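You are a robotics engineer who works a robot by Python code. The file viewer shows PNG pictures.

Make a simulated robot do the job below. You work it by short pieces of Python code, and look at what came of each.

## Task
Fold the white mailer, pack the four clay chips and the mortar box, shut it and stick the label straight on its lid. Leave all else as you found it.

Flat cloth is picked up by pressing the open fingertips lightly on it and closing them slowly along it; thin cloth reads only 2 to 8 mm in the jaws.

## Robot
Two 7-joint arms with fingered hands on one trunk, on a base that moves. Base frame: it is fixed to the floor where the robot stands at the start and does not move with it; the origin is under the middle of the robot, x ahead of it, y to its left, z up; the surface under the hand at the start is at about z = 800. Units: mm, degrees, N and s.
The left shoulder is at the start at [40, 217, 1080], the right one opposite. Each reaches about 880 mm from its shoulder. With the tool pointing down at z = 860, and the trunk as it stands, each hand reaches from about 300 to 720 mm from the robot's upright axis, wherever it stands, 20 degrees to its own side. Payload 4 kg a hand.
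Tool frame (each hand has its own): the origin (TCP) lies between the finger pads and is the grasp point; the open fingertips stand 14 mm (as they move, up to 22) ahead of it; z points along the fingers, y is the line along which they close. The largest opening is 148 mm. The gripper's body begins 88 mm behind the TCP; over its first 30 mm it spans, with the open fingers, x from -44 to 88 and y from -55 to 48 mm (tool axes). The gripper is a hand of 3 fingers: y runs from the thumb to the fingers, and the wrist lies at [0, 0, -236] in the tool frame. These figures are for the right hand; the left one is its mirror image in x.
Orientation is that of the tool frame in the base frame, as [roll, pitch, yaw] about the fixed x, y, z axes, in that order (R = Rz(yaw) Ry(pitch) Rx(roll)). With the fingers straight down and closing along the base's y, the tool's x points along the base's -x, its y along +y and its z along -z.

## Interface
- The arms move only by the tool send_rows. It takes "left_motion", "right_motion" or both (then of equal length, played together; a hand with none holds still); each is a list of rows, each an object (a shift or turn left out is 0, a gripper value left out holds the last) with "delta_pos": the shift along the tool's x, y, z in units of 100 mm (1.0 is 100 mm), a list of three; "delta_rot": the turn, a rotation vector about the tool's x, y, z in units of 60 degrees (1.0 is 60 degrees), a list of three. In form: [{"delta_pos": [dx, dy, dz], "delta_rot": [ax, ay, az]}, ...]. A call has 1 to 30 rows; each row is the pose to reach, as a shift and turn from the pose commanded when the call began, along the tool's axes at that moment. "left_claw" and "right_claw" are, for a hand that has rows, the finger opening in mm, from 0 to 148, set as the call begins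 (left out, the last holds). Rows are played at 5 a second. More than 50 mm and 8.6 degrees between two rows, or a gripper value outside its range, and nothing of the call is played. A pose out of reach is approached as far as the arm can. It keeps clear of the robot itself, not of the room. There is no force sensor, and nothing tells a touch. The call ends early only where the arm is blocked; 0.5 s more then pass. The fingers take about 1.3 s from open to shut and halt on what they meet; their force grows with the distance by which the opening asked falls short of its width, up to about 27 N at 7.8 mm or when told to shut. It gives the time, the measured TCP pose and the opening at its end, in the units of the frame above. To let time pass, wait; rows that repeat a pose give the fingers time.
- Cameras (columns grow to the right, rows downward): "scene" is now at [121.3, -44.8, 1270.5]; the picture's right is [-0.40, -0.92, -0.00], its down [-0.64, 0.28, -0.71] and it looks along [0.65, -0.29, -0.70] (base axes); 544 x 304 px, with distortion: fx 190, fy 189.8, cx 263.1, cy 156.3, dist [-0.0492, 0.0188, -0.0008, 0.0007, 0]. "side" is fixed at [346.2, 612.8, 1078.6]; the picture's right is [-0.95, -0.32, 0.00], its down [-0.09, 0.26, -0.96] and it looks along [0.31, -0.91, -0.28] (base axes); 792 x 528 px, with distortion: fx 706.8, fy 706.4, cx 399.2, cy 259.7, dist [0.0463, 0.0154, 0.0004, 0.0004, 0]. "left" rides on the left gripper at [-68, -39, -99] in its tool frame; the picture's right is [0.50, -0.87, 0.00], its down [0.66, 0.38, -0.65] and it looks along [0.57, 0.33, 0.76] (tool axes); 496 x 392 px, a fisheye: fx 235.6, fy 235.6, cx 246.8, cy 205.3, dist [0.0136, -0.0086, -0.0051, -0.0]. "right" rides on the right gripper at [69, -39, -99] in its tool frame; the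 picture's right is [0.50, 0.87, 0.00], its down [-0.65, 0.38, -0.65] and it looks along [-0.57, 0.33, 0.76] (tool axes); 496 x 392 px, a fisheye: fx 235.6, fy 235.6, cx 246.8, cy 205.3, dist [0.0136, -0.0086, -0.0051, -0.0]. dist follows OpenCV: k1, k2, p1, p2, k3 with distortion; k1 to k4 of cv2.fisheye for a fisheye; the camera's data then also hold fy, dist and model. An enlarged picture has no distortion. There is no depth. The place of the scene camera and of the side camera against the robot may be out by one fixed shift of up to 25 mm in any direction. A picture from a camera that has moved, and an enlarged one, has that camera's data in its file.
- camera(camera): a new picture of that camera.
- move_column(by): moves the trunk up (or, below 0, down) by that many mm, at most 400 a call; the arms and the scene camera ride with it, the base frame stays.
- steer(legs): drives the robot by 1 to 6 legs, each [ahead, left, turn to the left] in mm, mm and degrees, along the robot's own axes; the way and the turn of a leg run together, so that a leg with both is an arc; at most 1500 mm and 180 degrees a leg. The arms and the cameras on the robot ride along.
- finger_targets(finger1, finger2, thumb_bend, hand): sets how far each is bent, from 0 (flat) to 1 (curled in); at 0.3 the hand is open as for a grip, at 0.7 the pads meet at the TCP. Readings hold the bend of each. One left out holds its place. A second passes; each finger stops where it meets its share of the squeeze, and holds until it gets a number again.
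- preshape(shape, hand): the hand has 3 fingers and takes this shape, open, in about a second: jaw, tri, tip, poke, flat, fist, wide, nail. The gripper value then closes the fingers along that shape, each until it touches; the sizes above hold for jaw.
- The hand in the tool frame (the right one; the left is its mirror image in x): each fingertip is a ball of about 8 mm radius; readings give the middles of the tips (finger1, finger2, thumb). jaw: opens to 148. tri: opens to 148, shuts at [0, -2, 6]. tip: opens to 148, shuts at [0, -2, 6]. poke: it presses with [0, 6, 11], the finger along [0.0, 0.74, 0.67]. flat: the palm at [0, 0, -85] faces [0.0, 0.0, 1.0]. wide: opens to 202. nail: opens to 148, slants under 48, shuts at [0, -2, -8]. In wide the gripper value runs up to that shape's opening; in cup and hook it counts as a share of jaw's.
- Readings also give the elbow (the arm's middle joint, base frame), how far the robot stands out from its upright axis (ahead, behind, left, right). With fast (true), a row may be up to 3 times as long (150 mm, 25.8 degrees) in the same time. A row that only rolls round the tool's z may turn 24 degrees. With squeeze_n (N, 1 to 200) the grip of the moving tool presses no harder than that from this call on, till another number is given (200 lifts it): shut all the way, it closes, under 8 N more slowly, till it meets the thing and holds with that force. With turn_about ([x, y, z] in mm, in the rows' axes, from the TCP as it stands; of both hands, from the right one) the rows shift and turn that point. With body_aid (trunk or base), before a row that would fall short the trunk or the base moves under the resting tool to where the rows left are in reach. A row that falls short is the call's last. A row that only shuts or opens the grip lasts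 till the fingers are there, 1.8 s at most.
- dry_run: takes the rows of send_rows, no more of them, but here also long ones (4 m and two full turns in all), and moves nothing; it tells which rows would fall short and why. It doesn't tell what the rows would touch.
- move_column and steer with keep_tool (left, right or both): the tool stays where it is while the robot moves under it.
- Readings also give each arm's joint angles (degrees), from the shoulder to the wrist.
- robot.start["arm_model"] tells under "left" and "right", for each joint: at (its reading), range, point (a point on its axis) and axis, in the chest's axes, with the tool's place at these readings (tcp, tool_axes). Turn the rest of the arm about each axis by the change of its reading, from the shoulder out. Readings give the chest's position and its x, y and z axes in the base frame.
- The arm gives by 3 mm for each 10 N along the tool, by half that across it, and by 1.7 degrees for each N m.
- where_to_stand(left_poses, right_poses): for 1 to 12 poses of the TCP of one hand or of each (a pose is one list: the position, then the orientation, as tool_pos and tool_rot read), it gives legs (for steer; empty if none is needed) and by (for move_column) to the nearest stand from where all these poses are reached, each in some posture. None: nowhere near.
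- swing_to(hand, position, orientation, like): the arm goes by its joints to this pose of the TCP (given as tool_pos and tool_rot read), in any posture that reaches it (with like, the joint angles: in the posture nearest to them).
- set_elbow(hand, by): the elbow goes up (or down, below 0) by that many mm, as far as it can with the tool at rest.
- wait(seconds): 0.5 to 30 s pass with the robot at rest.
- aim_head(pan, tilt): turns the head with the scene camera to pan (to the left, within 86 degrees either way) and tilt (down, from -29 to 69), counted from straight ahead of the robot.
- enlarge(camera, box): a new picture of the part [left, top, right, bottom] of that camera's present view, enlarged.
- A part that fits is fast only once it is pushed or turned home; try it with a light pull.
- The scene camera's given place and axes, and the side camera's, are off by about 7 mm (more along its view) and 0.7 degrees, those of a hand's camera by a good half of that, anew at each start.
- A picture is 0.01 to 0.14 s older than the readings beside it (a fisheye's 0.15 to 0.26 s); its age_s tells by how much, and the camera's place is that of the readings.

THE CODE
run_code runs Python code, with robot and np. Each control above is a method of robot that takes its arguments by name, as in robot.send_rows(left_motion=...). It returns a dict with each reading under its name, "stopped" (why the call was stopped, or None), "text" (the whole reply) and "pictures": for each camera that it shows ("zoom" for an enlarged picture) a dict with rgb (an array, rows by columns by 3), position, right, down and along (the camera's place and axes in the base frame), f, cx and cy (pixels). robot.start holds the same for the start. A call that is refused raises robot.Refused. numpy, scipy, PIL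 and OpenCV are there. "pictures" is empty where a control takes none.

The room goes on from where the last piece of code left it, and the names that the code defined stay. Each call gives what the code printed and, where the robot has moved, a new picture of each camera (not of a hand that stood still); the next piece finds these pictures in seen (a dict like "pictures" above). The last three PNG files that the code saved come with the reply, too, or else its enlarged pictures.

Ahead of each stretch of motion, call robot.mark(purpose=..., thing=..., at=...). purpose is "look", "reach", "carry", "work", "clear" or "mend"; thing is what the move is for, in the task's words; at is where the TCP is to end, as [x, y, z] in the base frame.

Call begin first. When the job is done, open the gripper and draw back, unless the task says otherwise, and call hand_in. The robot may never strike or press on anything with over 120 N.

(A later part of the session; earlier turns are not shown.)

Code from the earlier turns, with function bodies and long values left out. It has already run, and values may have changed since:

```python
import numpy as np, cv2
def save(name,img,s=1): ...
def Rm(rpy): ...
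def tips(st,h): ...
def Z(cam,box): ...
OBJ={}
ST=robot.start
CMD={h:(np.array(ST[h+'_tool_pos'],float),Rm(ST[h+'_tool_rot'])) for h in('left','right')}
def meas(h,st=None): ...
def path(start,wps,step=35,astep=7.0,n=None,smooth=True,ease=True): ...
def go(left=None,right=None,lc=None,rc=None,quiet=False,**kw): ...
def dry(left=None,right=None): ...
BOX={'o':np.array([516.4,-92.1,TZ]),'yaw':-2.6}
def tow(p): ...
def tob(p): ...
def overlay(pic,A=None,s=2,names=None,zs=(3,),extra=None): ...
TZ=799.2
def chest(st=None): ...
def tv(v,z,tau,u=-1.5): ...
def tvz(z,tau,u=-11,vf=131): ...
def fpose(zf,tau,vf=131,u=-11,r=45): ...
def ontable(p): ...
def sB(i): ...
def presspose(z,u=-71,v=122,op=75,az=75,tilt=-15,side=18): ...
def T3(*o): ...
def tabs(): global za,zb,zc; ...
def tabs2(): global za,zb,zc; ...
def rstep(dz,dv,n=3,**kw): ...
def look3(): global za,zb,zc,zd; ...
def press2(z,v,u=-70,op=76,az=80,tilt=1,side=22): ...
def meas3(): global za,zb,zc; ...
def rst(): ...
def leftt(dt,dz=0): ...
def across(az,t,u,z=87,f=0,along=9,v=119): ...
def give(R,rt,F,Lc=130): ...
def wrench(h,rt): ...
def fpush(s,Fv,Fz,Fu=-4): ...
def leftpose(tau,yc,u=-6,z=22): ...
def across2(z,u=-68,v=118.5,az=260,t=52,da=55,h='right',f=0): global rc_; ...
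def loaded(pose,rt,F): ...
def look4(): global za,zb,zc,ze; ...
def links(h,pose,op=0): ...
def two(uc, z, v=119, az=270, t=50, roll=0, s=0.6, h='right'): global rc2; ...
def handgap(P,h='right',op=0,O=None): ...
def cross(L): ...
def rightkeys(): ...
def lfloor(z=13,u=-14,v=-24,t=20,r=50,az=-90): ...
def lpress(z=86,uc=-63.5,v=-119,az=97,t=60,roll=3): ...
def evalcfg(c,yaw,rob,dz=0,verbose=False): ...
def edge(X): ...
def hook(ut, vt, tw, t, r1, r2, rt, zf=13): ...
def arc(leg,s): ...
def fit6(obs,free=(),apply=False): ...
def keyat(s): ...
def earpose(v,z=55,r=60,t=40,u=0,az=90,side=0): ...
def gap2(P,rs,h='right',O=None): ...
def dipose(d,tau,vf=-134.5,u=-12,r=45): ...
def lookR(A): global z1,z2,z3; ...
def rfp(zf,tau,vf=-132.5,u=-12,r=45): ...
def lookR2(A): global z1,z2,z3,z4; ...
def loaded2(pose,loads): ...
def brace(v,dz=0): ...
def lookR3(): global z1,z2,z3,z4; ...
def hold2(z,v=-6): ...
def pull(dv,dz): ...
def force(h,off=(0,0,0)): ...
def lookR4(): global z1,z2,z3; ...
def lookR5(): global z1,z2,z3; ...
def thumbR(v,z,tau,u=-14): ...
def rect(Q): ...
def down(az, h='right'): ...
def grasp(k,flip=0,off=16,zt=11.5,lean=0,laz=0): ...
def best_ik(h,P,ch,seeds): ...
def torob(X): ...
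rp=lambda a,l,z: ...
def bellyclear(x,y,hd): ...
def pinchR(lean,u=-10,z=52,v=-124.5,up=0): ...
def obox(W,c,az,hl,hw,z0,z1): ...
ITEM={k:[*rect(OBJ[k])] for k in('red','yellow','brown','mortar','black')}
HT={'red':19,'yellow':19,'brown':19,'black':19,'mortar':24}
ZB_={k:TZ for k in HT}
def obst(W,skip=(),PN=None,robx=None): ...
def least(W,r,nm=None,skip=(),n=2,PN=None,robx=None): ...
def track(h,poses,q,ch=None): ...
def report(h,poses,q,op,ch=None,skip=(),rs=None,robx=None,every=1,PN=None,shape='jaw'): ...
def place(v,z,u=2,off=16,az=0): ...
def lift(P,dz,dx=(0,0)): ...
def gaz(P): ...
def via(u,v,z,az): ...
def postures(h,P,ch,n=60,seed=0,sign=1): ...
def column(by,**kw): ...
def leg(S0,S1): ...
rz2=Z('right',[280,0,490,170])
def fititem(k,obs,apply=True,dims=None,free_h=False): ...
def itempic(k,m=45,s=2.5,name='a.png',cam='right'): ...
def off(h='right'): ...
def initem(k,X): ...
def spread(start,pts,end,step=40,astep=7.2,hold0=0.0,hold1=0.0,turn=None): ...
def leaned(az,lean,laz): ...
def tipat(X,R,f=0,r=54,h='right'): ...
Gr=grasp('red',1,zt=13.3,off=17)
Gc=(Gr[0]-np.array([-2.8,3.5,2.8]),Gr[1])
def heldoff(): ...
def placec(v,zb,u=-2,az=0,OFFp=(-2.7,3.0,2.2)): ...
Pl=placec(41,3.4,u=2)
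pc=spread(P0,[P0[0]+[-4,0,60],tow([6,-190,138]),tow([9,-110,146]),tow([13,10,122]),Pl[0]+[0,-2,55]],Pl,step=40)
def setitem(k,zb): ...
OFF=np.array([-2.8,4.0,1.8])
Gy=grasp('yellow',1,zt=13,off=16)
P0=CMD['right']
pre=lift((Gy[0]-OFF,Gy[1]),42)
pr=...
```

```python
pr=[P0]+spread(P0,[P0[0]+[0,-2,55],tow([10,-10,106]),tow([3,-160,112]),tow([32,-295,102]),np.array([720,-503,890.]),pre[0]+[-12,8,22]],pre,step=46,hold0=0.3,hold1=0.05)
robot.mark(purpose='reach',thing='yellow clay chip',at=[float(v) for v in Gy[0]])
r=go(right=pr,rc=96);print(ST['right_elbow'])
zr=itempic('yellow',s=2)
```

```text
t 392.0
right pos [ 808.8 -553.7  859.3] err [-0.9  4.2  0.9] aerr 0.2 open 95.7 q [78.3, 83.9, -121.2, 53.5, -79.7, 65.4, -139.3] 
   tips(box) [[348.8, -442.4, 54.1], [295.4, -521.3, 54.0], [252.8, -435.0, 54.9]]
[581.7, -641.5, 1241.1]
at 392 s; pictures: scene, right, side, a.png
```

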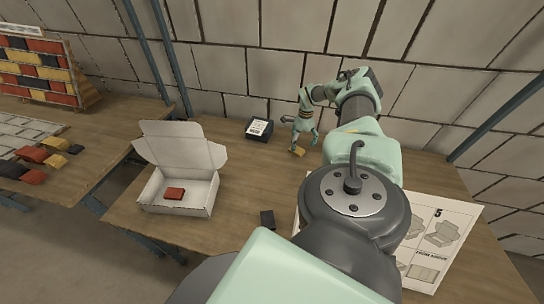

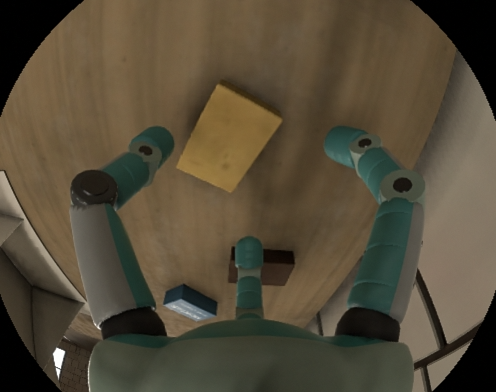

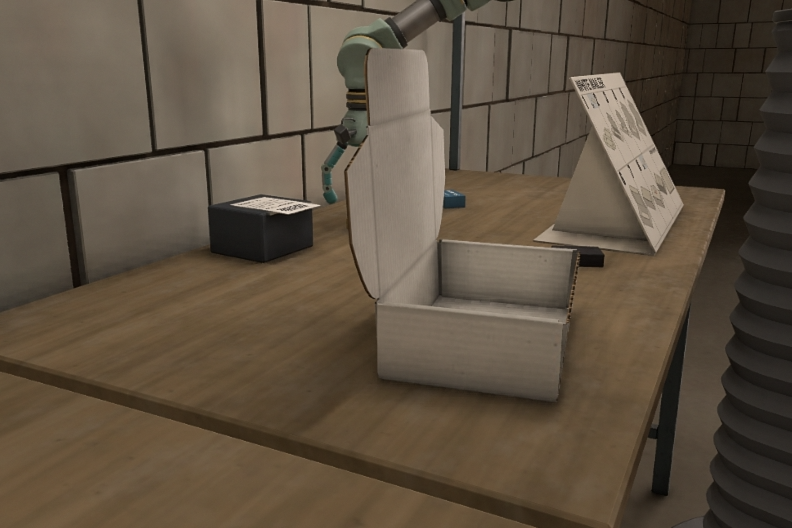

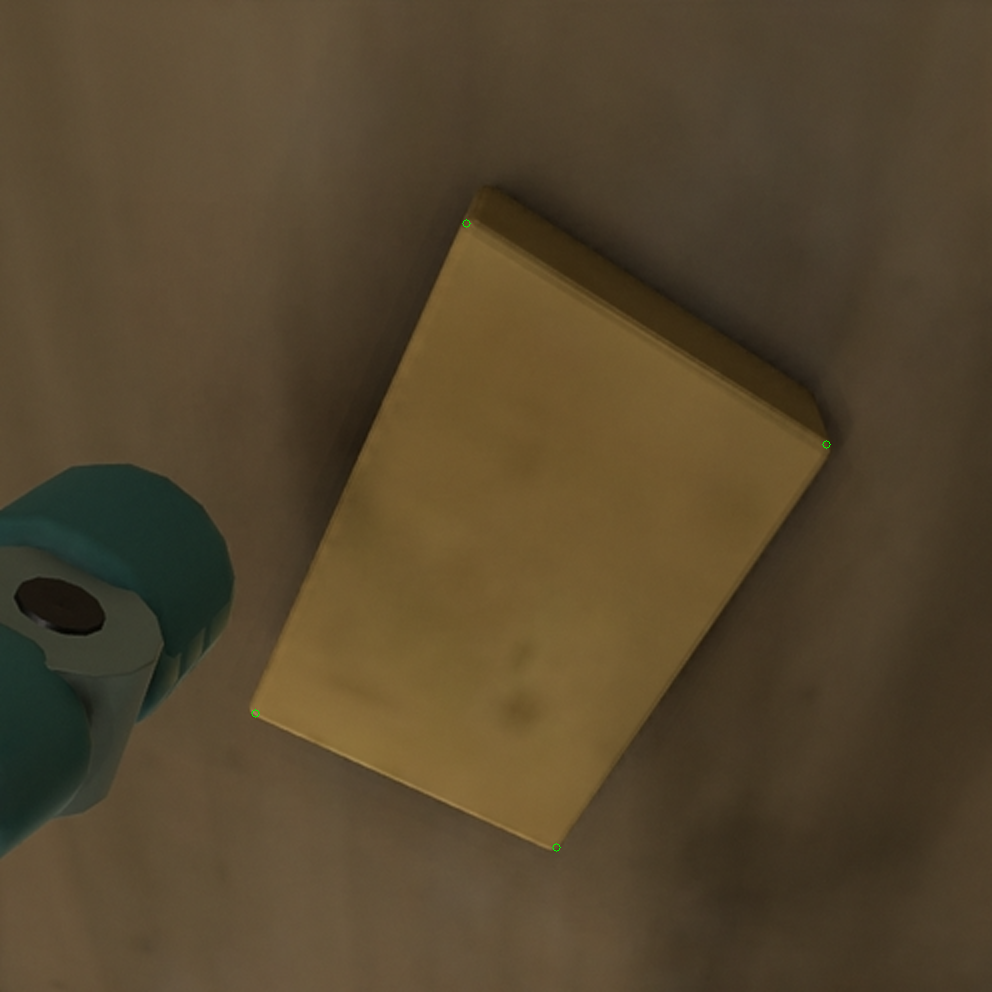

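```python
zb=Z('right',[155,220,305,335]);save('a.png',overlay(zb,s=2.5,names=['none'],extra=np.vstack([OBJ['brown'],OBJ['mortar']])))
def grip(k,Gr,n=3,claw=44,sq=12):
    Gc=(Gr[0]-off(),Gr[1]);go(right=path(CMD['right'],[Gc],n=n),quiet=True);print(initem(k,tips(ST,'right')))
    go(right=[Gc],rc=claw,squeeze_n=sq);print(initem(k,tips(ST,'right')),ST['right_fingertips'],ST['right_bend'])
grip('yellow',grasp('yellow',1,zt=12.6,off=16))
```

```text
[[ 45.7 -43.3  12.7]
 [-49.6 -43.7  12.6]
 [ -2.3  40.2  13.5]]
t 394.5
right pos [ 805.1 -555.8  818. ] err [-2.6  2.3  1.1] aerr 0.2 open 58.2 q [67.8, 79.1, -120.7, 48.4, -67.3, 58.5, -142.2] 
   tips(box) [[320.9, -458.1, 15.1], [296.0, -502.2, 14.6], [262.0, -446.1, 12.6]]
[[ 20.9 -31.   15.1]
 [-29.5 -35.4  14.6]
 [ -2.6  24.3  12.6]] [[23.4, 15.5, 3.6], [-27.0, 20.0, 4.1], [-0.1, -39.8, 6.3]] [0.59, 0.56, 0.52]
at 395 s; pictures: scene, right, side, a.png
```

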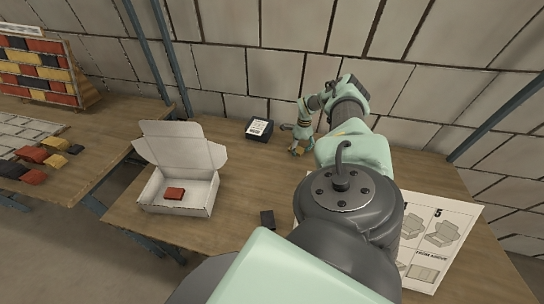

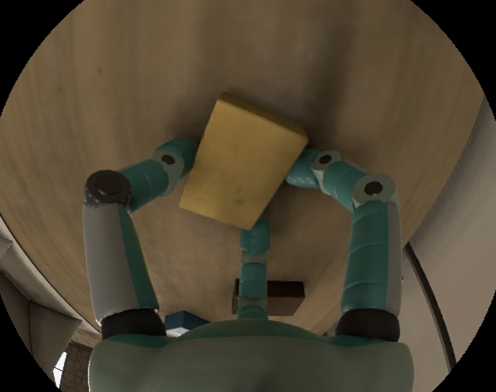

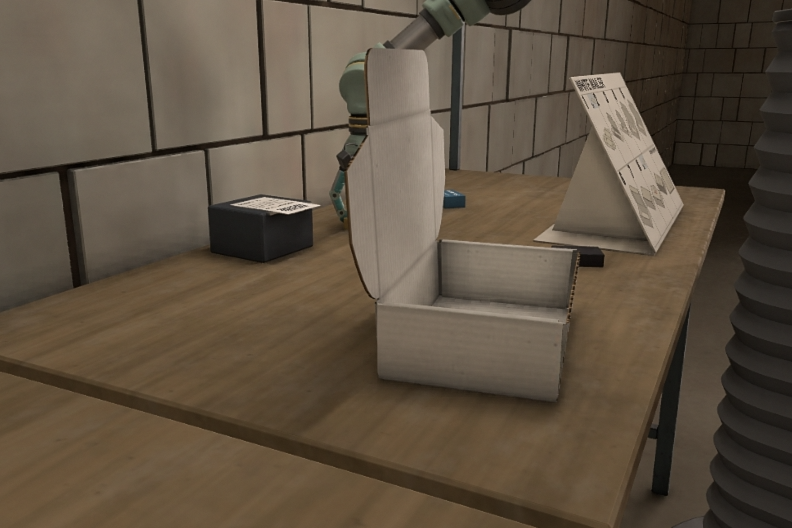

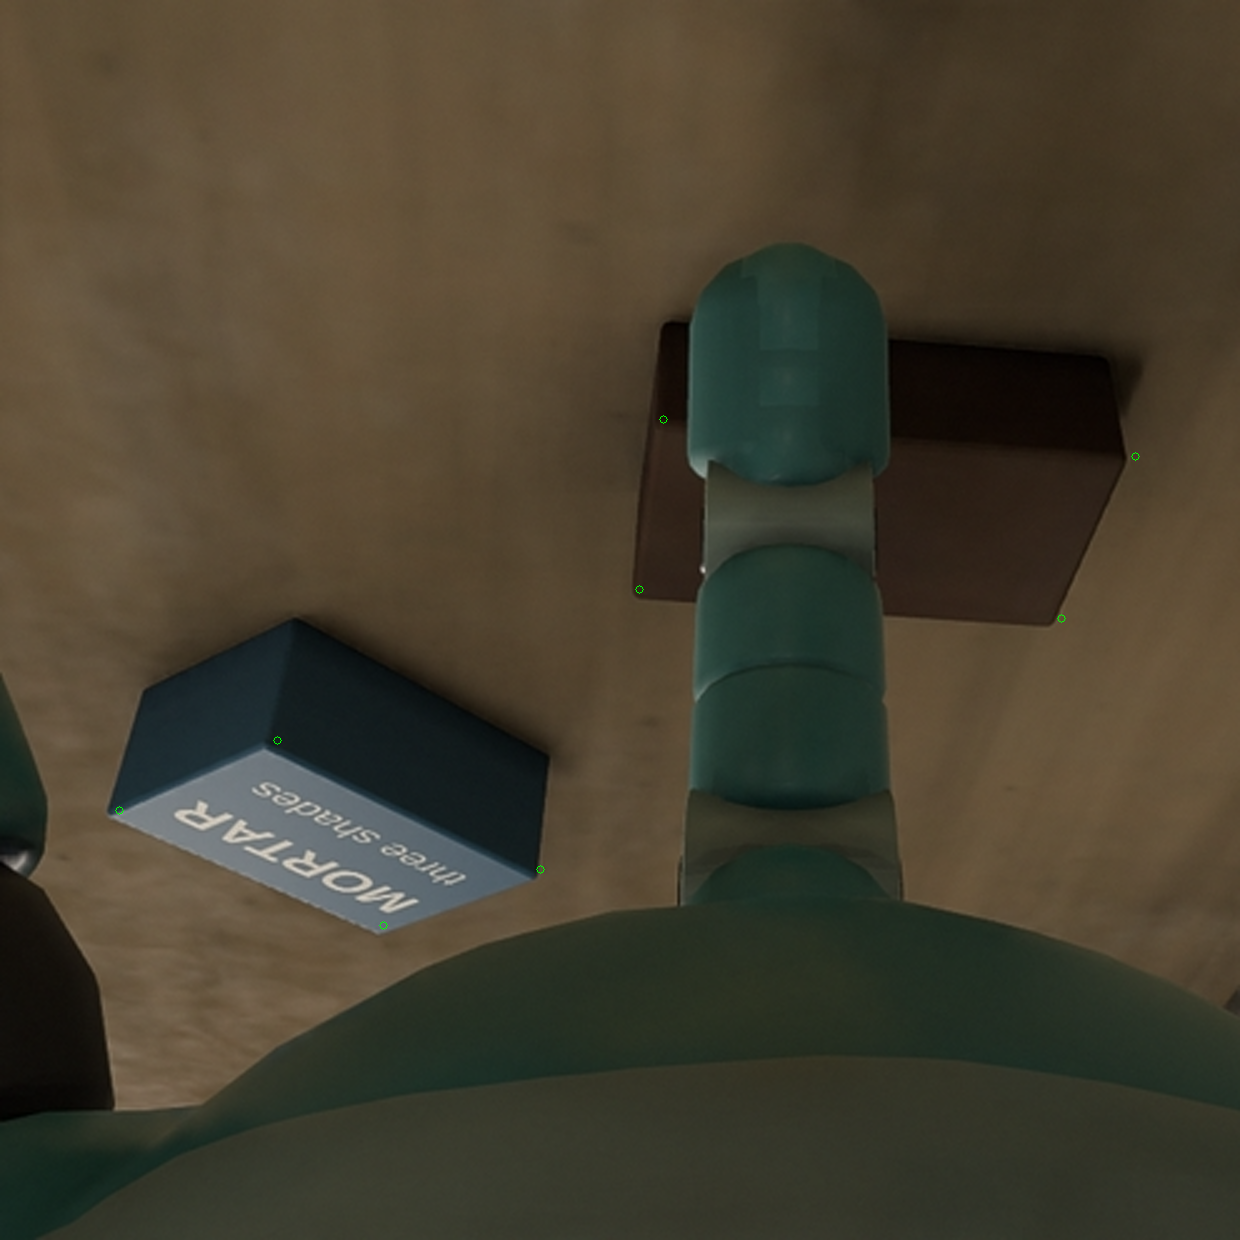

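```python
fititem('brown',[(zb,2.5,p,1) for p in [(654,422),(1127,458),(1055,626),(633,599)]]+[(zb,2.5,p,0) for p in [(662,321),(1108,357)]]+[(rz2,2.5,p,1) for p in [(916,719),(931,789),(785,912),(764,852)]],free_h=True)
fititem('mortar',[(zb,2.5,p,1) for p in [(268,745),(538,877),(380,934),(109,813)]]+[(zb,2.5,p,0) for p in [(296,617),(549,756),(144,690)]]+[(rz2,2.5,p,1) for p in [(812,1037),(771,1107),(676,1123),(708,1053)]],free_h=True)
def skew(): t=np.array(ST['right_fingertips']);return -np.degrees(np.arctan2(t[0,1]-t[1,1],t[0,0]-t[1,0]))
print(heldoff(),skew())
Pl=placec(-41,3.4,u=2,az=-skew()*0.8,OFFp=(-3.2,4.2,1.7))
P0=CMD['right']
def carry_in(P0,Pl,first):
    v=tob(Pl[0])[1]
    return spread(P0,first+[tow([30,-300,128]),tow([4,-170,144]),tow([11,v-28,128]),Pl[0]+[0,-2,52]],Pl,step=44,hold0=0.03,hold1=0.2)
pc=carry_in(P0,Pl,[P0[0]+[-10,6,38],np.array([700,-492,895.])]);print(len(pc))
q=report('right',[(p[0]+OFF,p[1]) for p in pc],ST['right_joint angles'],0,chest(),('table','yellow','base'),rs=[27,33,42])
```

```text
brown [1, 2, 3, 0, 5, 6, 2, 3, 0, 1] centre [ 817.3 -702.5] shift [-0.9  1.1] az 170.7 (170.6) dims [69.6 45.5  1.2] res 1.3
mortar [1, 2, 3, 0, 5, 6, 4, 2, 3, 0, 1] centre [ 714.5 -798.1] shift [-0.7  1. ] az 126.0 (126.1) dims [67.4 44.1  1.1] res 2.2
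(np.float64(11.024999999999999), np.float64(18.799999999999955)) 5.102165252358191
21
0 [ 803 -553  837] [  72   81 -121   52  -74   61 -140] e0 elb z 1230 | brown:f1_2=74 disp:cam=91 | arm wall=96
1 [ 797 -549  853] [  77   84 -120   57  -81   63 -137] e0 elb z 1240 | brown:f1_2=83 disp:cam=101 | arm wall=102
2 [ 786 -543  865] [  80   87 -118   63  -89   66 -134] e0 elb z 1247 | brown:f1_2=95 disp:cam=112 | arm wall=114
3 [ 764 -529  877] [  82   90 -116   72  -97   69 -128] e0 elb z 1253 | disp:f0_1=106 brown:f1_2=115 | arm card=136
4 [ 732 -509  887] [  84   93 -113   83 -106   71 -121] e0 elb z 1256 | disp:f0_1=104 brown:f1_2=144 | arm card=138
5 [ 698 -488  897] [  85   94 -112   93 -112   74 -114] e0 elb z 1258 | disp:f0_1=117 dR:cam=138 | arm card=139
6 [ 661 -470  905] [  85   95 -111  102 -117   77 -108] e0 elb z 1259 | dR:cam=103 disp:f0_1=133 | arm card=140
7 [ 617 -452  913] [  85   95 -110  112 -122   80 -100] e0 elb z 1259 | dR:cam=76 lid:cam=134 | arm card=133
8 [ 574 -432  920] [  86   93 -110  120 -126   82  -93] e0 elb z 1258 | dR:cam=71 card:palm=112 | arm card=117
9 [ 540 -408  926] [  86   89 -109  126 -128   85  -86] e0 elb z 1257 | dR:cam=82 black:tip2=107 | arm card=115
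10 [ 521 -375  933] [  87   83 -108  126 -129   87  -83] e0 elb z 1256 | dR:f0_1=58 lid:cam=110 | arm card=129
11 [ 507 -330  940] [  88   76 -107  124 -127   89  -81] e0 elb z 1256 | dR:f0_1=41 lid:f0_1=79 | arm tuck=122
12 [ 499 -282  945] [  88   68 -106  119 -125   89  -81] e0 elb z 1256 | dR:f0_1=47 lid:f0_1=52 | arm tuck=99
13 [ 499 -238  944] [  88   61 -105  111 -123   89  -83] e0 elb z 1255 | lid:f0_1=46 tuck:palm=49 | arm tuck=80
14 [ 500 -195  937] [  87   55 -104  103 -121   88  -87] e0 elb z 1251 | lid:palm=42 tuck:palm=42 | arm tuck=66
15 [ 502 -167  926] [  86   50 -104   96 -120   87  -90] e0 elb z 1244 | lid:palm=38 tuck:palm=39 | arm tuck=57
16 [ 504 -149  895] [  82   47 -104   90 -120   84  -93] e0 elb z 1226 | iR:f1_2=31 sR:f1_2=31 | arm tuck=37
17 [ 505 -144  867] [  79   45 -104   86 -120   81  -93] e0 elb z 1209 | iR:f1_1=23 sR:f1_1=23 | arm tuck=27
18 [ 505 -143  849] [  77   44 -104   84 -120   79  -93] e0 elb z 1198 | iR:f1_1=17 sR:f1_1=17 | arm tuck=22
19 [ 505 -142  833] [  75   43 -104   82 -120   77  -93] e0 elb z 1189 | iR:f1_1=13 sR:f1_1=13 | arm tuck=19
20 [ 505 -142  822] [  74   42 -103   80 -120   76  -93] e0 elb z 1182 | iR:f1_1=13 red:f0_2=15 | arm tuck=19
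at 395 s; pictures: none, as the robot has not moved
```

```python
Pl=placec(-38,3.4,u=0,az=-skew()*0.7,OFFp=(-3.2,3.8,1.7))
pc=carry_in(P0,Pl,[P0[0]+[-10,6,38],np.array([700,-492,895.])])
robot.mark(purpose='carry',thing='yellow clay chip',at=[float(v) for v in Pl[0]])
zt0=heldoff()[1]
r=go(right=pc);print(ST['right_fingertips'],'height over start',meas('right')[0][2]-TZ-zt0,ST['right_elbow'])
```

```text
t 399.9
right pos [ 502.1 -138.1  822.3] err [-3.7  4.5  2.6] aerr 0.3 open 58.8 q [75.3, 42.5, -105.7, 81.7, -118.7, 74.2, -91.4] 
   tips(box) [[27.4, -13.8, 18.8], [26.3, -66.7, 18.3], [-30.6, -35.1, 16.9]]
[[25.2, 15.2, 4.3], [-27.6, 17.6, 4.7], [0.1, -41.2, 6.3]] height over start 4.2999999999999545 [550.5, -385.8, 1190.3]
at 400 s; pictures: scene, right, side
```

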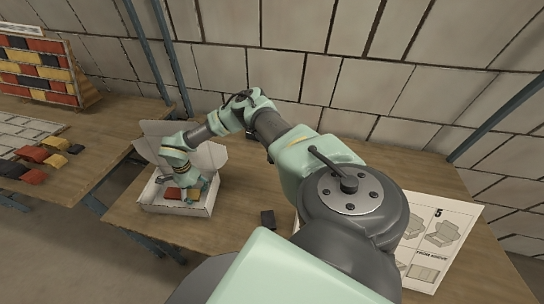

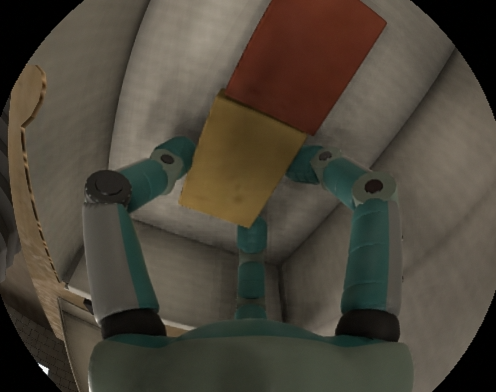

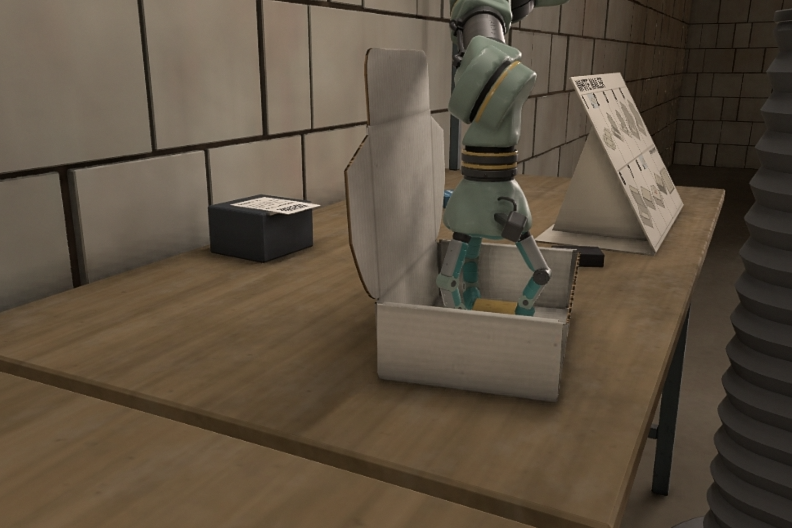

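```python
setitem('yellow',3);HT['brown']=19.5
P0=CMD['right']
def reach_out(P0,G,mid,dz=30):
    v=tob(P0[0])[1]
    return [P0]+spread(P0,[P0[0]+[0,0,55],tow([8,v-35,110]),tow([3,-165,114]),tow([32,-295,104])]+mid+[G[0]+[-6,5,dz+22]],(G[0]+[0,0,dz],G[1]),step=46,hold0=0.2,hold1=0.03)
for lean in (0,2.5):
    Gb=grasp('brown',0,zt=12.6+lean*0.6,off=16,lean=lean,laz=165)
    pr=reach_out(P0,(Gb[0]-OFF,Gb[1]),[np.array([690,-590,895.])])+[(Gb[0]-OFF,Gb[1])];print(len(pr))
    q=report('right',[(p[0]+OFF,p[1]) for p in pr],ST['right_joint angles'],96,chest(),('table','base'),every=2 if lean else 100)
    dry(right=pr)
```

```text
yellow box [ -1.8 -37.1  22. ]
25
0 [ 503 -139  821] [  75   42 -106   80 -118   74  -93] e0 elb z 1187 | iR:f1_1=9 sR:f1_1=9 | arm tuck=21
24 [ 815 -718  818] [  31   73 -134   12   -8   75 -120] e2 elb z 1149 | brown:tip2=9 wall:cam=20 | arm card=55
every row is in reach
right fingertips at the last pose, as now bent (base frame): [[839.0, -738.0, 813.0], [786.0, -732.0, 812.0], [822.0, -678.0, 811.0]]
25
0 [ 503 -139  821] [  75   42 -106   80 -118   74  -93] e0 elb z 1187 | iR:f1_1=9 sR:f1_1=9 | arm tuck=21
2 [ 503 -139  855] [  79   44 -106   84 -118   78  -93] e0 elb z 1207 | iR:f1_1=13 sR:f1_1=13 | arm tuck=25
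4 [ 501 -152  898] [  84   47 -106   91 -118   82  -92] e0 elb z 1234 | iR:tip1=16 sR:tip1=16 | arm tuck=42
6 [ 498 -215  914] [  86   57 -107  106 -123   84  -80] e0 elb z 1244 | iR:tip2=28 sR:tip2=28 | arm tuck=59
8 [ 501 -295  914] [  84   69 -107  119 -128   84  -68] e0 elb z 1245 | dR:f0_1=28 oR:tip0=39 | arm tuck=92
10 [ 528 -379  906] [  82   83 -109  124 -131   81  -64] e0 elb z 1251 | dR:cam=56 lid:cam=85 | arm card=113
12 [ 571 -457  902] [  81   96 -110  122 -128   76  -66] e0 elb z 1262 | dR:cam=79 card:wrist=94 | arm card=93
14 [ 632 -527  900] [  82  105 -111  111 -120   72  -72] e0 elb z 1269 | card:wrist=120 black:tip2=150 | arm card=121
16 [ 690 -589  897] [  83  108 -113   96 -112   70  -79] e0 elb z 1268 | brown:tip0=108 mortar:tip1=142 | arm card=143
18 [ 748 -652  890] [  87  106 -118   77 -102   68  -87] e0 elb z 1260 | brown:tip0=60 mortar:tip1=82 | arm card=137
20 [ 793 -698  880] [  93  100 -131   56  -86   67  -95] e0 elb z 1248 | brown:tip0=50 mortar:tip1=59 | arm wall=95
22 [ 811 -716  865] [  86   91 -147   43  -54   60 -100] e0 elb z 1244 | wall:cam=30 brown:tip2=37 | arm wall=75
24 [ 814 -718  819] [  47   79 -140   28  -14   61 -115] e0 elb z 1191 | brown:tip2=9 wall:cam=26 | arm wall=72
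every row is in reach
right fingertips at the last pose, as now bent (base frame): [[838.0, -738.0, 815.0], [786.0, -732.0, 812.0], [822.0, -678.0, 812.0]]
at 400 s; pictures: scene, side
```

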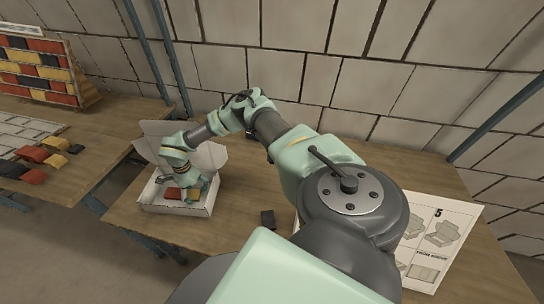

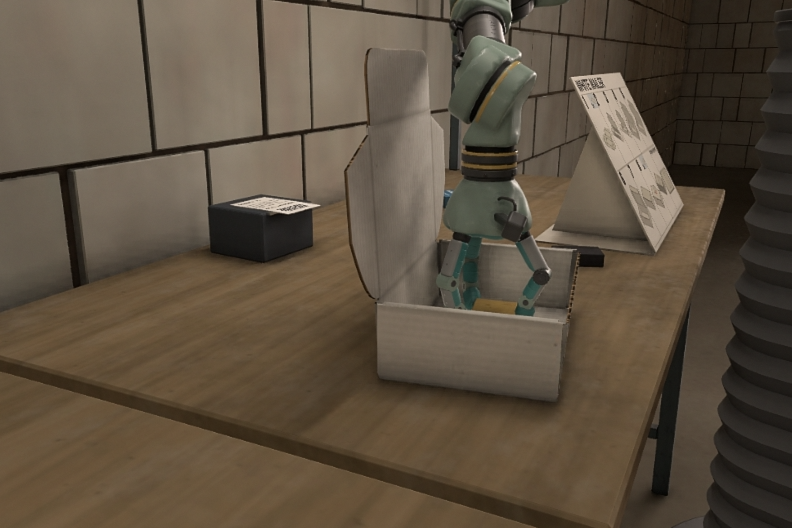

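```python
Gb=grasp('brown',0,zt=14.4,off=16,lean=3,laz=165)
pr=reach_out(P0,(Gb[0]-OFF,Gb[1]),[np.array([690,-590,895.])])
robot.mark(purpose='reach',thing='brown clay chip',at=[float(v) for v in Gb[0]])
r=go(right=pr,rc=96);print(ST['right_elbow'])
zr=itempic('brown',s=2)
```

```text
t 407.2
right pos [ 814.7 -718.3  848.2] err [-2.5  3.9  0.3] aerr 0.4 open 95.5 q [75.6, 87.7, -147.5, 40.8, -38.6, 55.8, -102.9] 
   tips(box) [[339.4, -668.3, 45.1], [244.0, -649.6, 41.1], [308.8, -576.9, 42.5]]
[573.3, -676.4, 1240.5]
at 407 s; pictures: scene, right, side, a.png
```

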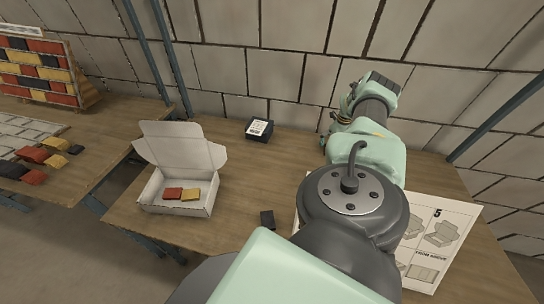

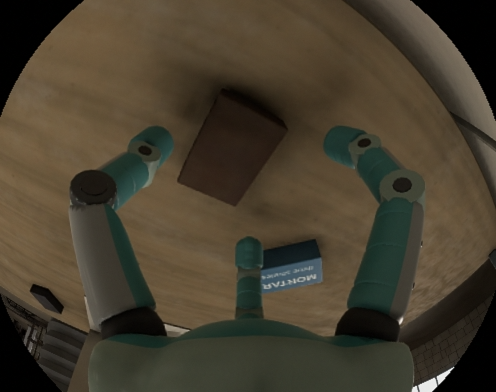

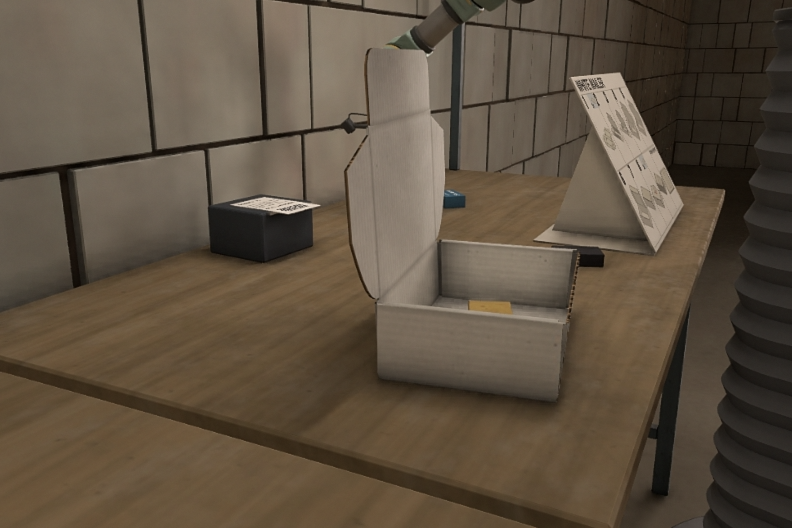

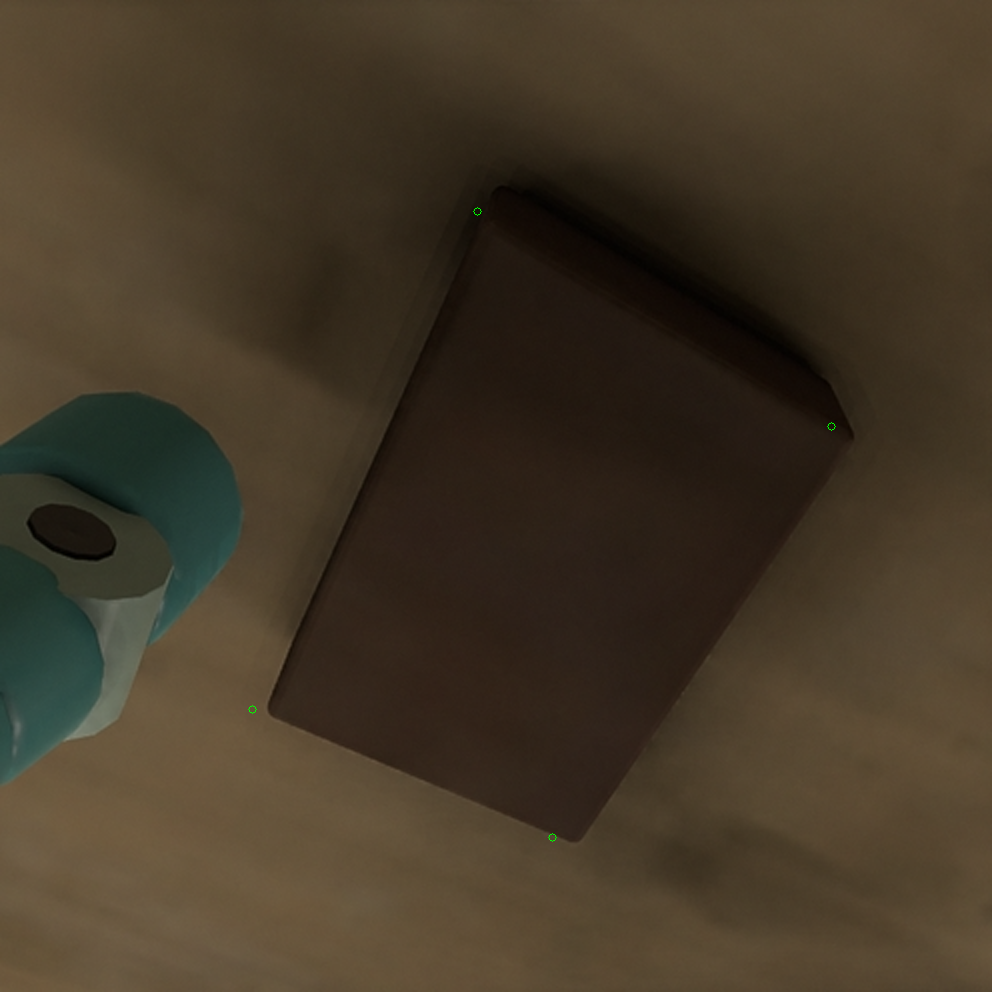

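```python
fititem('brown',[(zr,2,p,1) for p in [(487,226),(856,437),(577,845),(265,711)]]+[(zr,2,p,0) for p in [(498,184),(831,381)]],free_h=True)
zb=Z('right',[235,220,335,305]);save('a.png',overlay(zb,s=2,names=['none'],extra=OBJ['mortar']))
grip('brown',grasp('brown',0,zt=14.4,off=16,lean=3,laz=165),n=4);print(ST['right_elbow'])
```

```text
brown [2, 3, 0, 1, 6, 7] centre [ 817.2 -705. ] shift [-0.1 -2.5] az 171.2 (170.7) dims [69.  47.4  1. ] res 0.6
[[-46.6  44.2  17.3]
 [ 50.6  44.5  13.3]
 [  1.5 -39.5  14.7]]
t 410.0
right pos [ 812.9 -720.7  820.3] err [-4.1  3.9  0.9] aerr 0.3 open 56.9 q [55.5, 81.0, -145.2, 33.8, -15.2, 55.9, -112.8] 
   tips(box) [[313.1, -655.2, 19.3], [269.8, -645.2, 15.8], [303.9, -593.3, 14.2]]
[[-19.7  33.8  19.3]
 [ 24.7  32.5  15.8]
 [  1.5 -25.1  14.2]] [[21.5, 17.6, 3.0], [-23.0, 16.4, 4.1], [-0.1, -41.3, 6.8]] [0.6, 0.6, 0.52]
[576.2, -652.2, 1209.7]
at 410 s; pictures: scene, right, side, a.png
```

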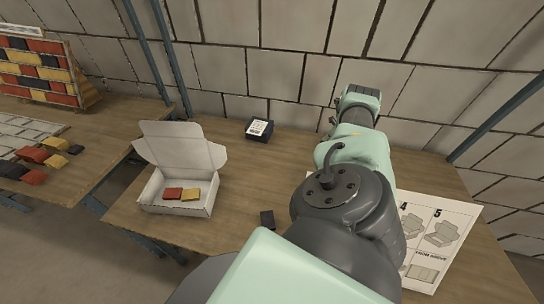

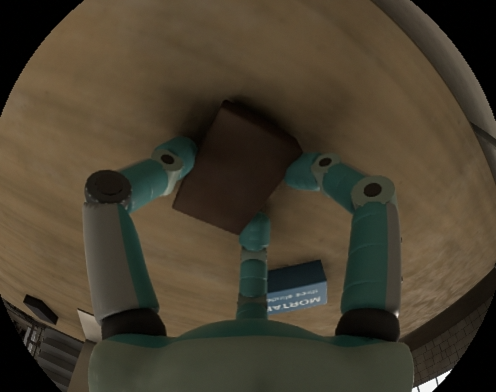

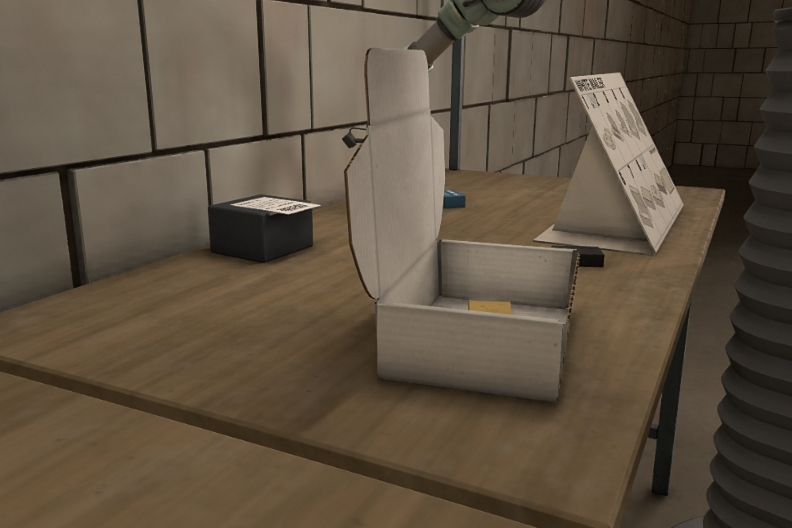

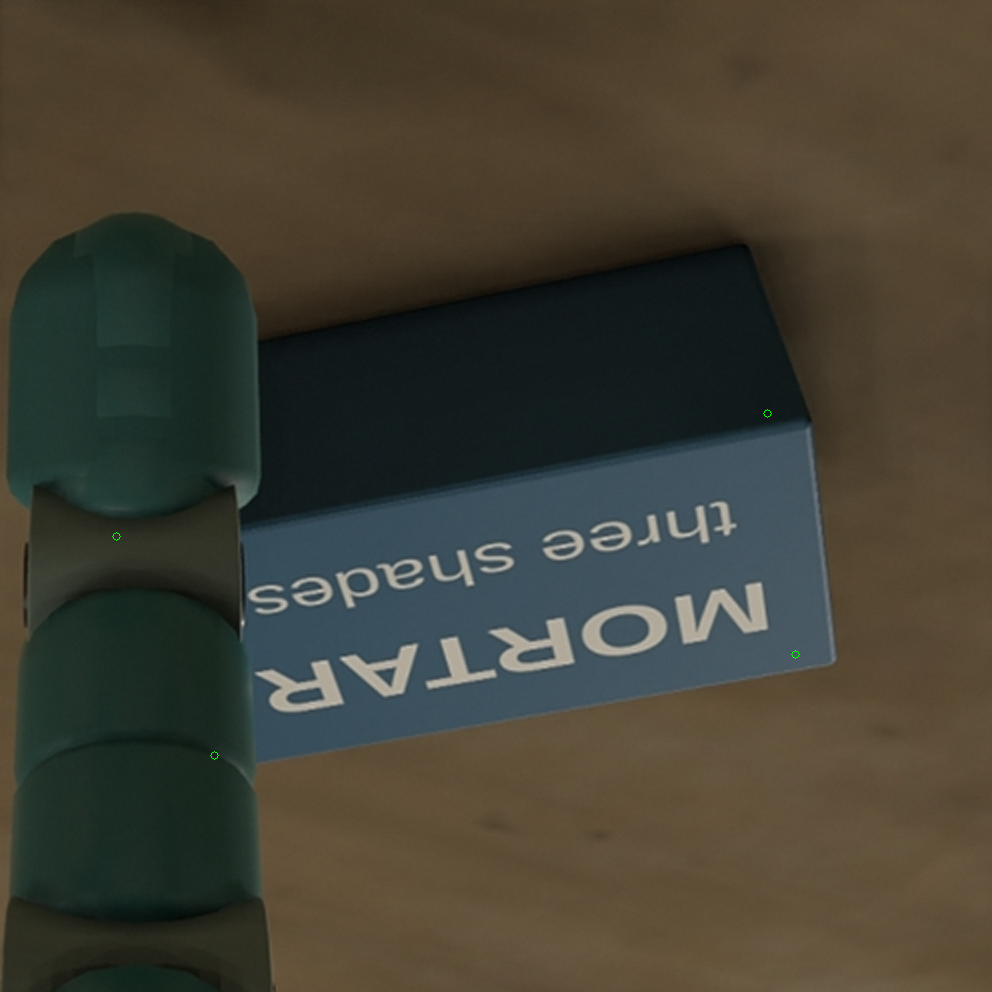

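```python
Gr=grasp('brown',0,zt=12.4,off=13,lean=1.0,laz=165);Gc=(Gr[0]-off(),Gr[1]);print(Gc[0]-CMD['right'][0])
robot.mark(purpose='mend',thing='brown clay chip (grip lower)',at=[float(v) for v in Gr[0]])
dry(right=[Gc])
go(right=[CMD['right'],Gc],rc=78,quiet=True);print(initem('brown',tips(ST,'right')))
go(right=[Gc],rc=44,squeeze_n=12);print(initem('brown',tips(ST,'right')),ST['right_fingertips'],ST['right_elbow'])
```

```text
[ 2.3  2.9 -2.7]
every row is in reach
right fingertips at the last pose, as now bent (base frame): [[836.0, -738.0, 814.0], [792.0, -732.0, 813.0], [823.0, -678.0, 811.0]]
[[-41.6  36.   12.7]
 [ 38.7  36.3  11.1]
 [ -0.7 -34.8  12.4]]
t 413.1
right pos [ 816.1 -717.3  816.8] err [-3.2  4.5  0.1] aerr 0.4 open 59.5 q [41.2, 75.6, -142.0, 20.6, -6.6, 67.9, -119.5] 
   tips(box) [[323.8, -656.7, 13.6], [269.6, -641.8, 12.5], [306.2, -590.9, 11.5]]
[[-30.5  33.2  13.6]
 [ 25.6  29.2  12.5]
 [ -0.3 -27.9  11.5]] [[29.6, 21.0, 4.5], [-26.5, 16.8, 4.5], [-0.4, -40.2, 6.2]] [569.2, -642.6, 1175.1]
at 413 s; pictures: scene, right, side
```

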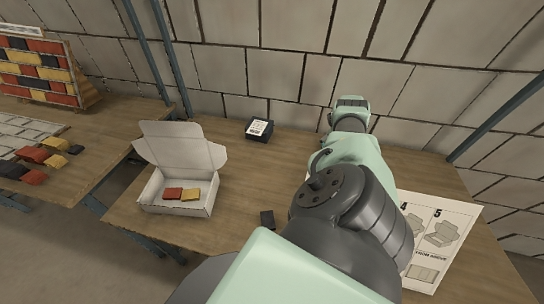

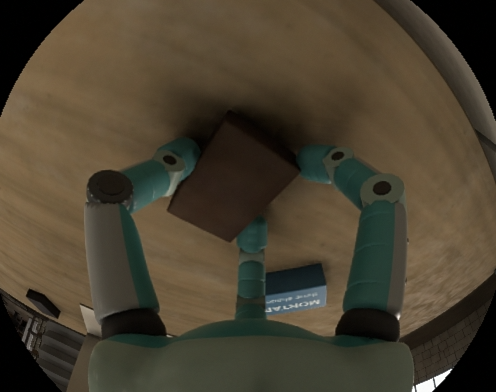

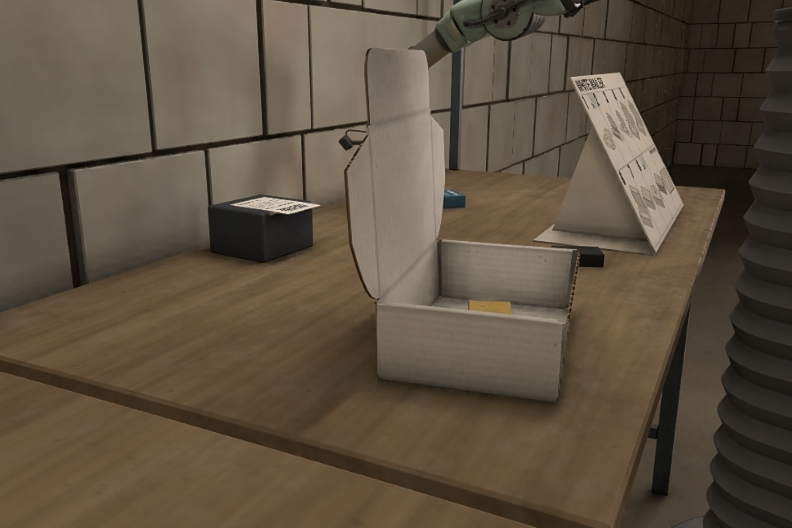

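```python
zr=Z('right',[140,80,350,260]);save('a.png',zr,2)
Pl=placec(41,3+19.5+0.6,u=0,az=-skew()*0.7,OFFp=(-3.3,4.4,1.9))
P0=CMD['right']
pc=carry_in(P0,Pl,[P0[0]+[-14,8,36],np.array([690,-585,898.])]);print(len(pc))
q=report('right',[(p[0]+OFF,p[1]) for p in pc],ST['right_joint angles'],0,chest(),('table','brown','base'),rs=[36,31,42])
```

```text
25
0 [ 812 -716  837] [  57   81 -145   31  -20   63 -114] e0 elb z 1209 | wall:cam=27 mortar:f1_2=57 | arm wall=68
1 [ 804 -711  852] [  70   88 -139   41  -44   59 -108] e0 elb z 1238 | wall:cam=39 mortar:f1_2=61 | arm wall=76
2 [ 794 -703  863] [  73   94 -128   50  -63   60 -102] e0 elb z 1253 | wall:cam=55 mortar:f1_2=64 | arm wall=88
3 [ 777 -686  872] [  72   98 -119   61  -77   60  -96] e0 elb z 1265 | mortar:f1_2=70 wall:cam=79 | arm wall=106
4 [ 755 -661  881] [  70  102 -112   72  -87   61  -91] e0 elb z 1276 | mortar:f1_2=85 wall:cam=110 | arm wall=131
5 [ 729 -631  889] [  69  104 -107   82  -95   62  -85] e0 elb z 1284 | mortar:f1_2=111 wall:f0_1=144 | arm card=157
6 [ 701 -598  896] [  68  105 -104   92 -103   64  -80] e0 elb z 1289 | mortar:f1_2=145 wall:f0_1=176 | arm card=160
7 [ 674 -567  903] [  67  105 -101  100 -108   66  -77] e0 elb z 1290 | card:f1_1=162 mortar:f1_2=179 | arm card=161
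8 [ 643 -535  909] [  67  104  -99  108 -114   69  -73] e0 elb z 1290 | card:wrist=136 black:f2_2=175 | arm card=138
9 [ 610 -502  914] [  67  102  -97  115 -120   72  -70] e0 elb z 1285 | card:palm=109 dR:cam=135 | arm card=115
10 [ 577 -467  919] [  67   98  -95  122 -124   77  -67] e0 elb z 1277 | dR:cam=93 card:palm=94 | arm card=105
11 [ 548 -430  924] [  68   93  -93  125 -128   82  -66] e0 elb z 1264 | dR:cam=67 card:palm=95 | arm card=107
12 [ 528 -389  930] [  70   86  -92  126 -130   87  -67] e0 elb z 1251 | dR:cam=64 lid:cam=92 | arm card=119
13 [ 513 -345  937] [  73   79  -91  124 -131   92  -70] e0 elb z 1240 | dR:f0_1=37 lid:cam=84 | arm card=129
14 [ 501 -298  943] [  76   71  -91  120 -131   96  -74] e0 elb z 1234 | dR:f0_1=34 lid:f0_1=54 | arm tuck=106
15 [ 498 -253  945] [  78   64  -92  114 -130   97  -79] e0 elb z 1230 | dR:f0_1=39 lid:f0_1=39 | arm tuck=87
16 [ 498 -207  944] [  79   57  -92  105 -128   97  -86] e0 elb z 1228 | lid:f0_1=41 tuck:palm=46 | arm tuck=73
17 [ 498 -163  941] [  80   51  -93   96 -127   96  -93] e0 elb z 1226 | lid:f0_1=43 tuck:palm=43 | arm tuck=66
18 [ 498 -124  936] [  81   45  -93   87 -125   96 -101] e0 elb z 1224 | lid:palm=41 tuck:palm=41 | arm tuck=63
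19 [498 -94 931] [  81   40  -94   79 -124   95 -108] e0 elb z 1221 | lid:palm=39 tuck:palm=39 | arm tuck=60
20 [498 -71 913] [  79   35  -94   71 -123   93 -111] e0 elb z 1210 | lid:palm=36 tuck:palm=40 | arm tuck=50
21 [499 -61 887] [  77   32  -94   65 -123   90 -113] e0 elb z 1194 | lid:palm=33 iL:f0_2=34 | arm tuck=38
22 [499 -60 868] [  75   31  -93   63 -123   88 -113] e0 elb z 1183 | iL:f0_2=25 sL:f0_2=25 | arm tuck=35
23 [499 -59 853] [  73   30  -93   61 -123   87 -114] e0 elb z 1173 | red:tip0=18 iL:f0_1=19 | arm tuck=34
24 [499 -59 840] [  72   30  -93   59 -123   85 -114] e0 elb z 1165 | red:tip0=6 iL:f0_1=15 | arm tuck=33
at 413 s; pictures: a.png
```

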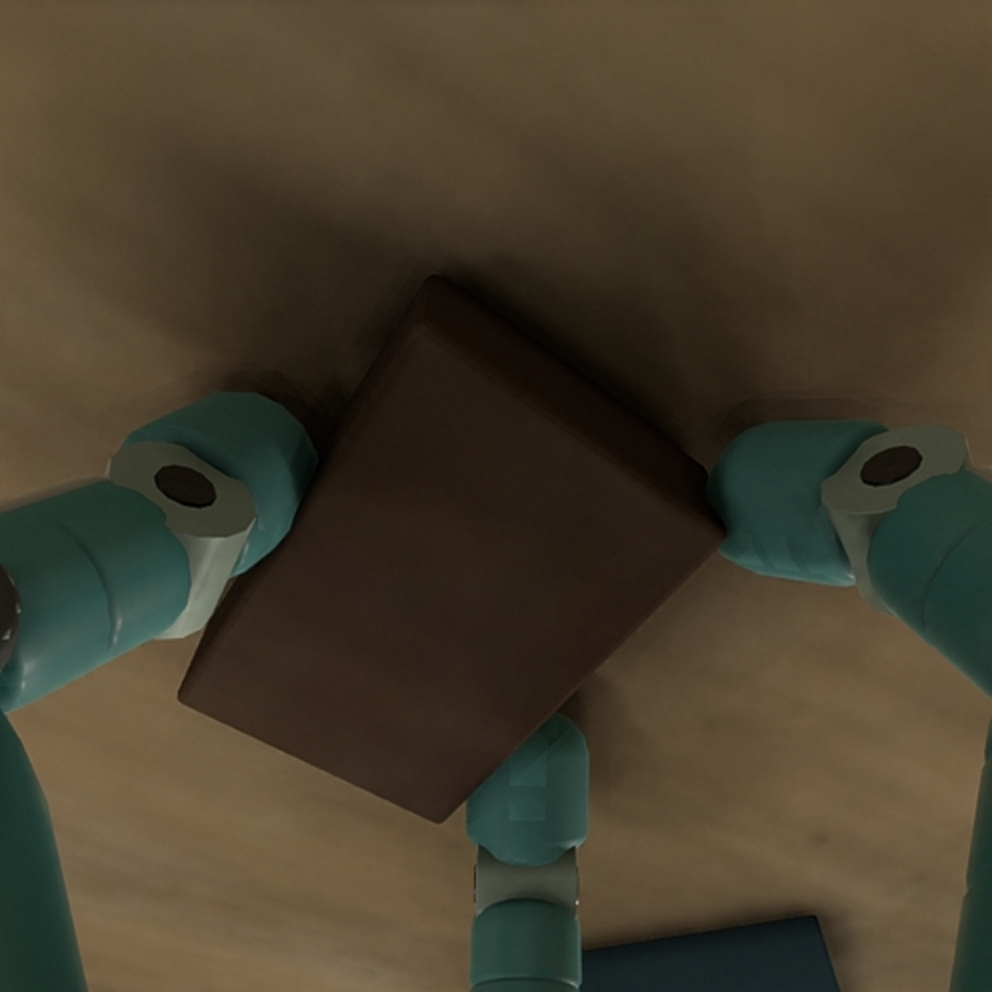

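```python
fititem('brown',[(zr,2,p,1) for p in [(421,321),(728,537),(441,825),(177,699)]]+[(zr,2,p,0) for p in [(432,273),(705,465)]],free_h=True)
print(initem('brown',tips(ST,'right')))
p,R=meas('right');print('corners in tool',((OBJ['brown']-p)@R).round(1),'centre',((ITEM['brown'][0]-p)@R).round(1),'az hand',gaz((p,R)))
```

```text
brown [2, 3, 0, 1, 6, 7] centre [ 812.6 -707.6] shift [-4.7 -2.6] az 165.8 (171.2) dims [69.1 47.6 -0.1] res 0.5
[[-37.4  26.5  13.6]
 [ 18.8  27.8  12.5]
 [ -1.6 -31.5  11.5]]
corners in tool [[-41.6  11.3  -2.7]
 [-37.  -36.1  -2.4]
 [ 31.8 -29.4  -1. ]
 [ 27.2  18.   -1.3]] centre [-4.9 -9.1 -2. ] az hand -98.59581149901891
at 413 s; pictures: none, as the robot has not moved
```

```python
Pl=placec(41.5,3+19.5+0.4,u=1,az=2.5,OFFp=(-3.3,4.4,1.9))
pc=carry_in(P0,Pl,[P0[0]+[-14,8,36],np.array([690,-585,898.])])
robot.mark(purpose='carry',thing='brown clay chip',at=[float(v) for v in Pl[0]])
zt0=heldoff()[1]
r=go(right=pc);print(ST['right_fingertips'],'height over start',meas('right')[0][2]-TZ-zt0,ST['right_elbow'])
```

```text
t 418.6
right pos [499.5 -58.  841.5] err [-3.5  4.6  3.7] aerr 0.5 open 52.4 q [71.5, 31.1, -91.7, 62.4, -124.1, 85.6, -111.3] 
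   tips(box) [[24.1, 66.7, 39.0], [30.7, 11.7, 37.4], [-20.0, 41.2, 36.9]]
[[24.0, 13.6, 3.5], [-31.3, 18.0, 4.6], [0.2, -31.5, 5.4]] height over start 24.700000000000045 [507.4, -332.5, 1168.6]
at 419 s; pictures: scene, right, side
```

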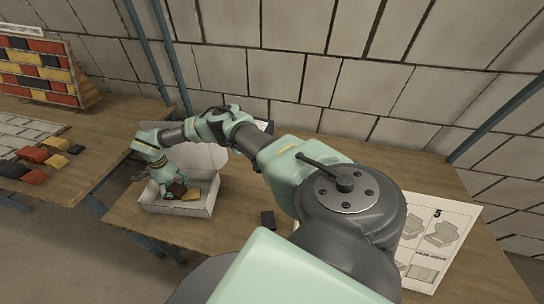

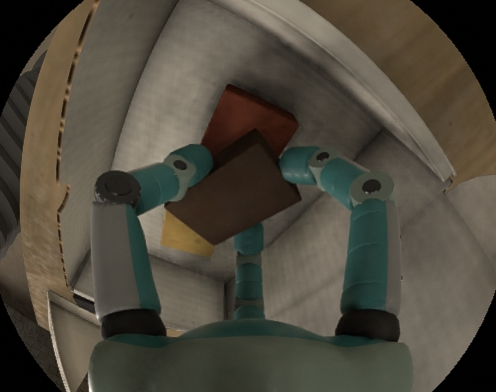

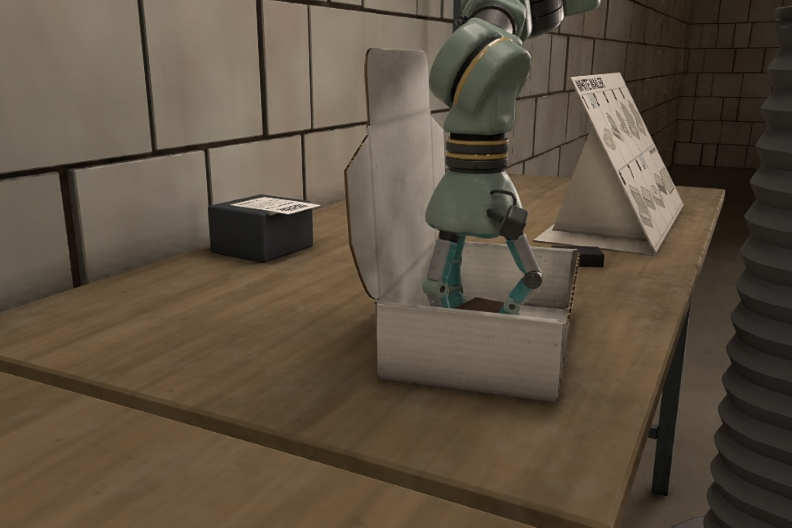

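```python
zr=Z('right',[140,70,330,270]);save('a.png',zr,2.5)
zs=Z('side',[410,260,560,340]);save('b.png',zs,1.5)
zc_=Z('scene',[140,165,215,215]);save('c.png',zc_,2.5)
```

```text
at 419 s; pictures: a.png, b.png, c.png
```

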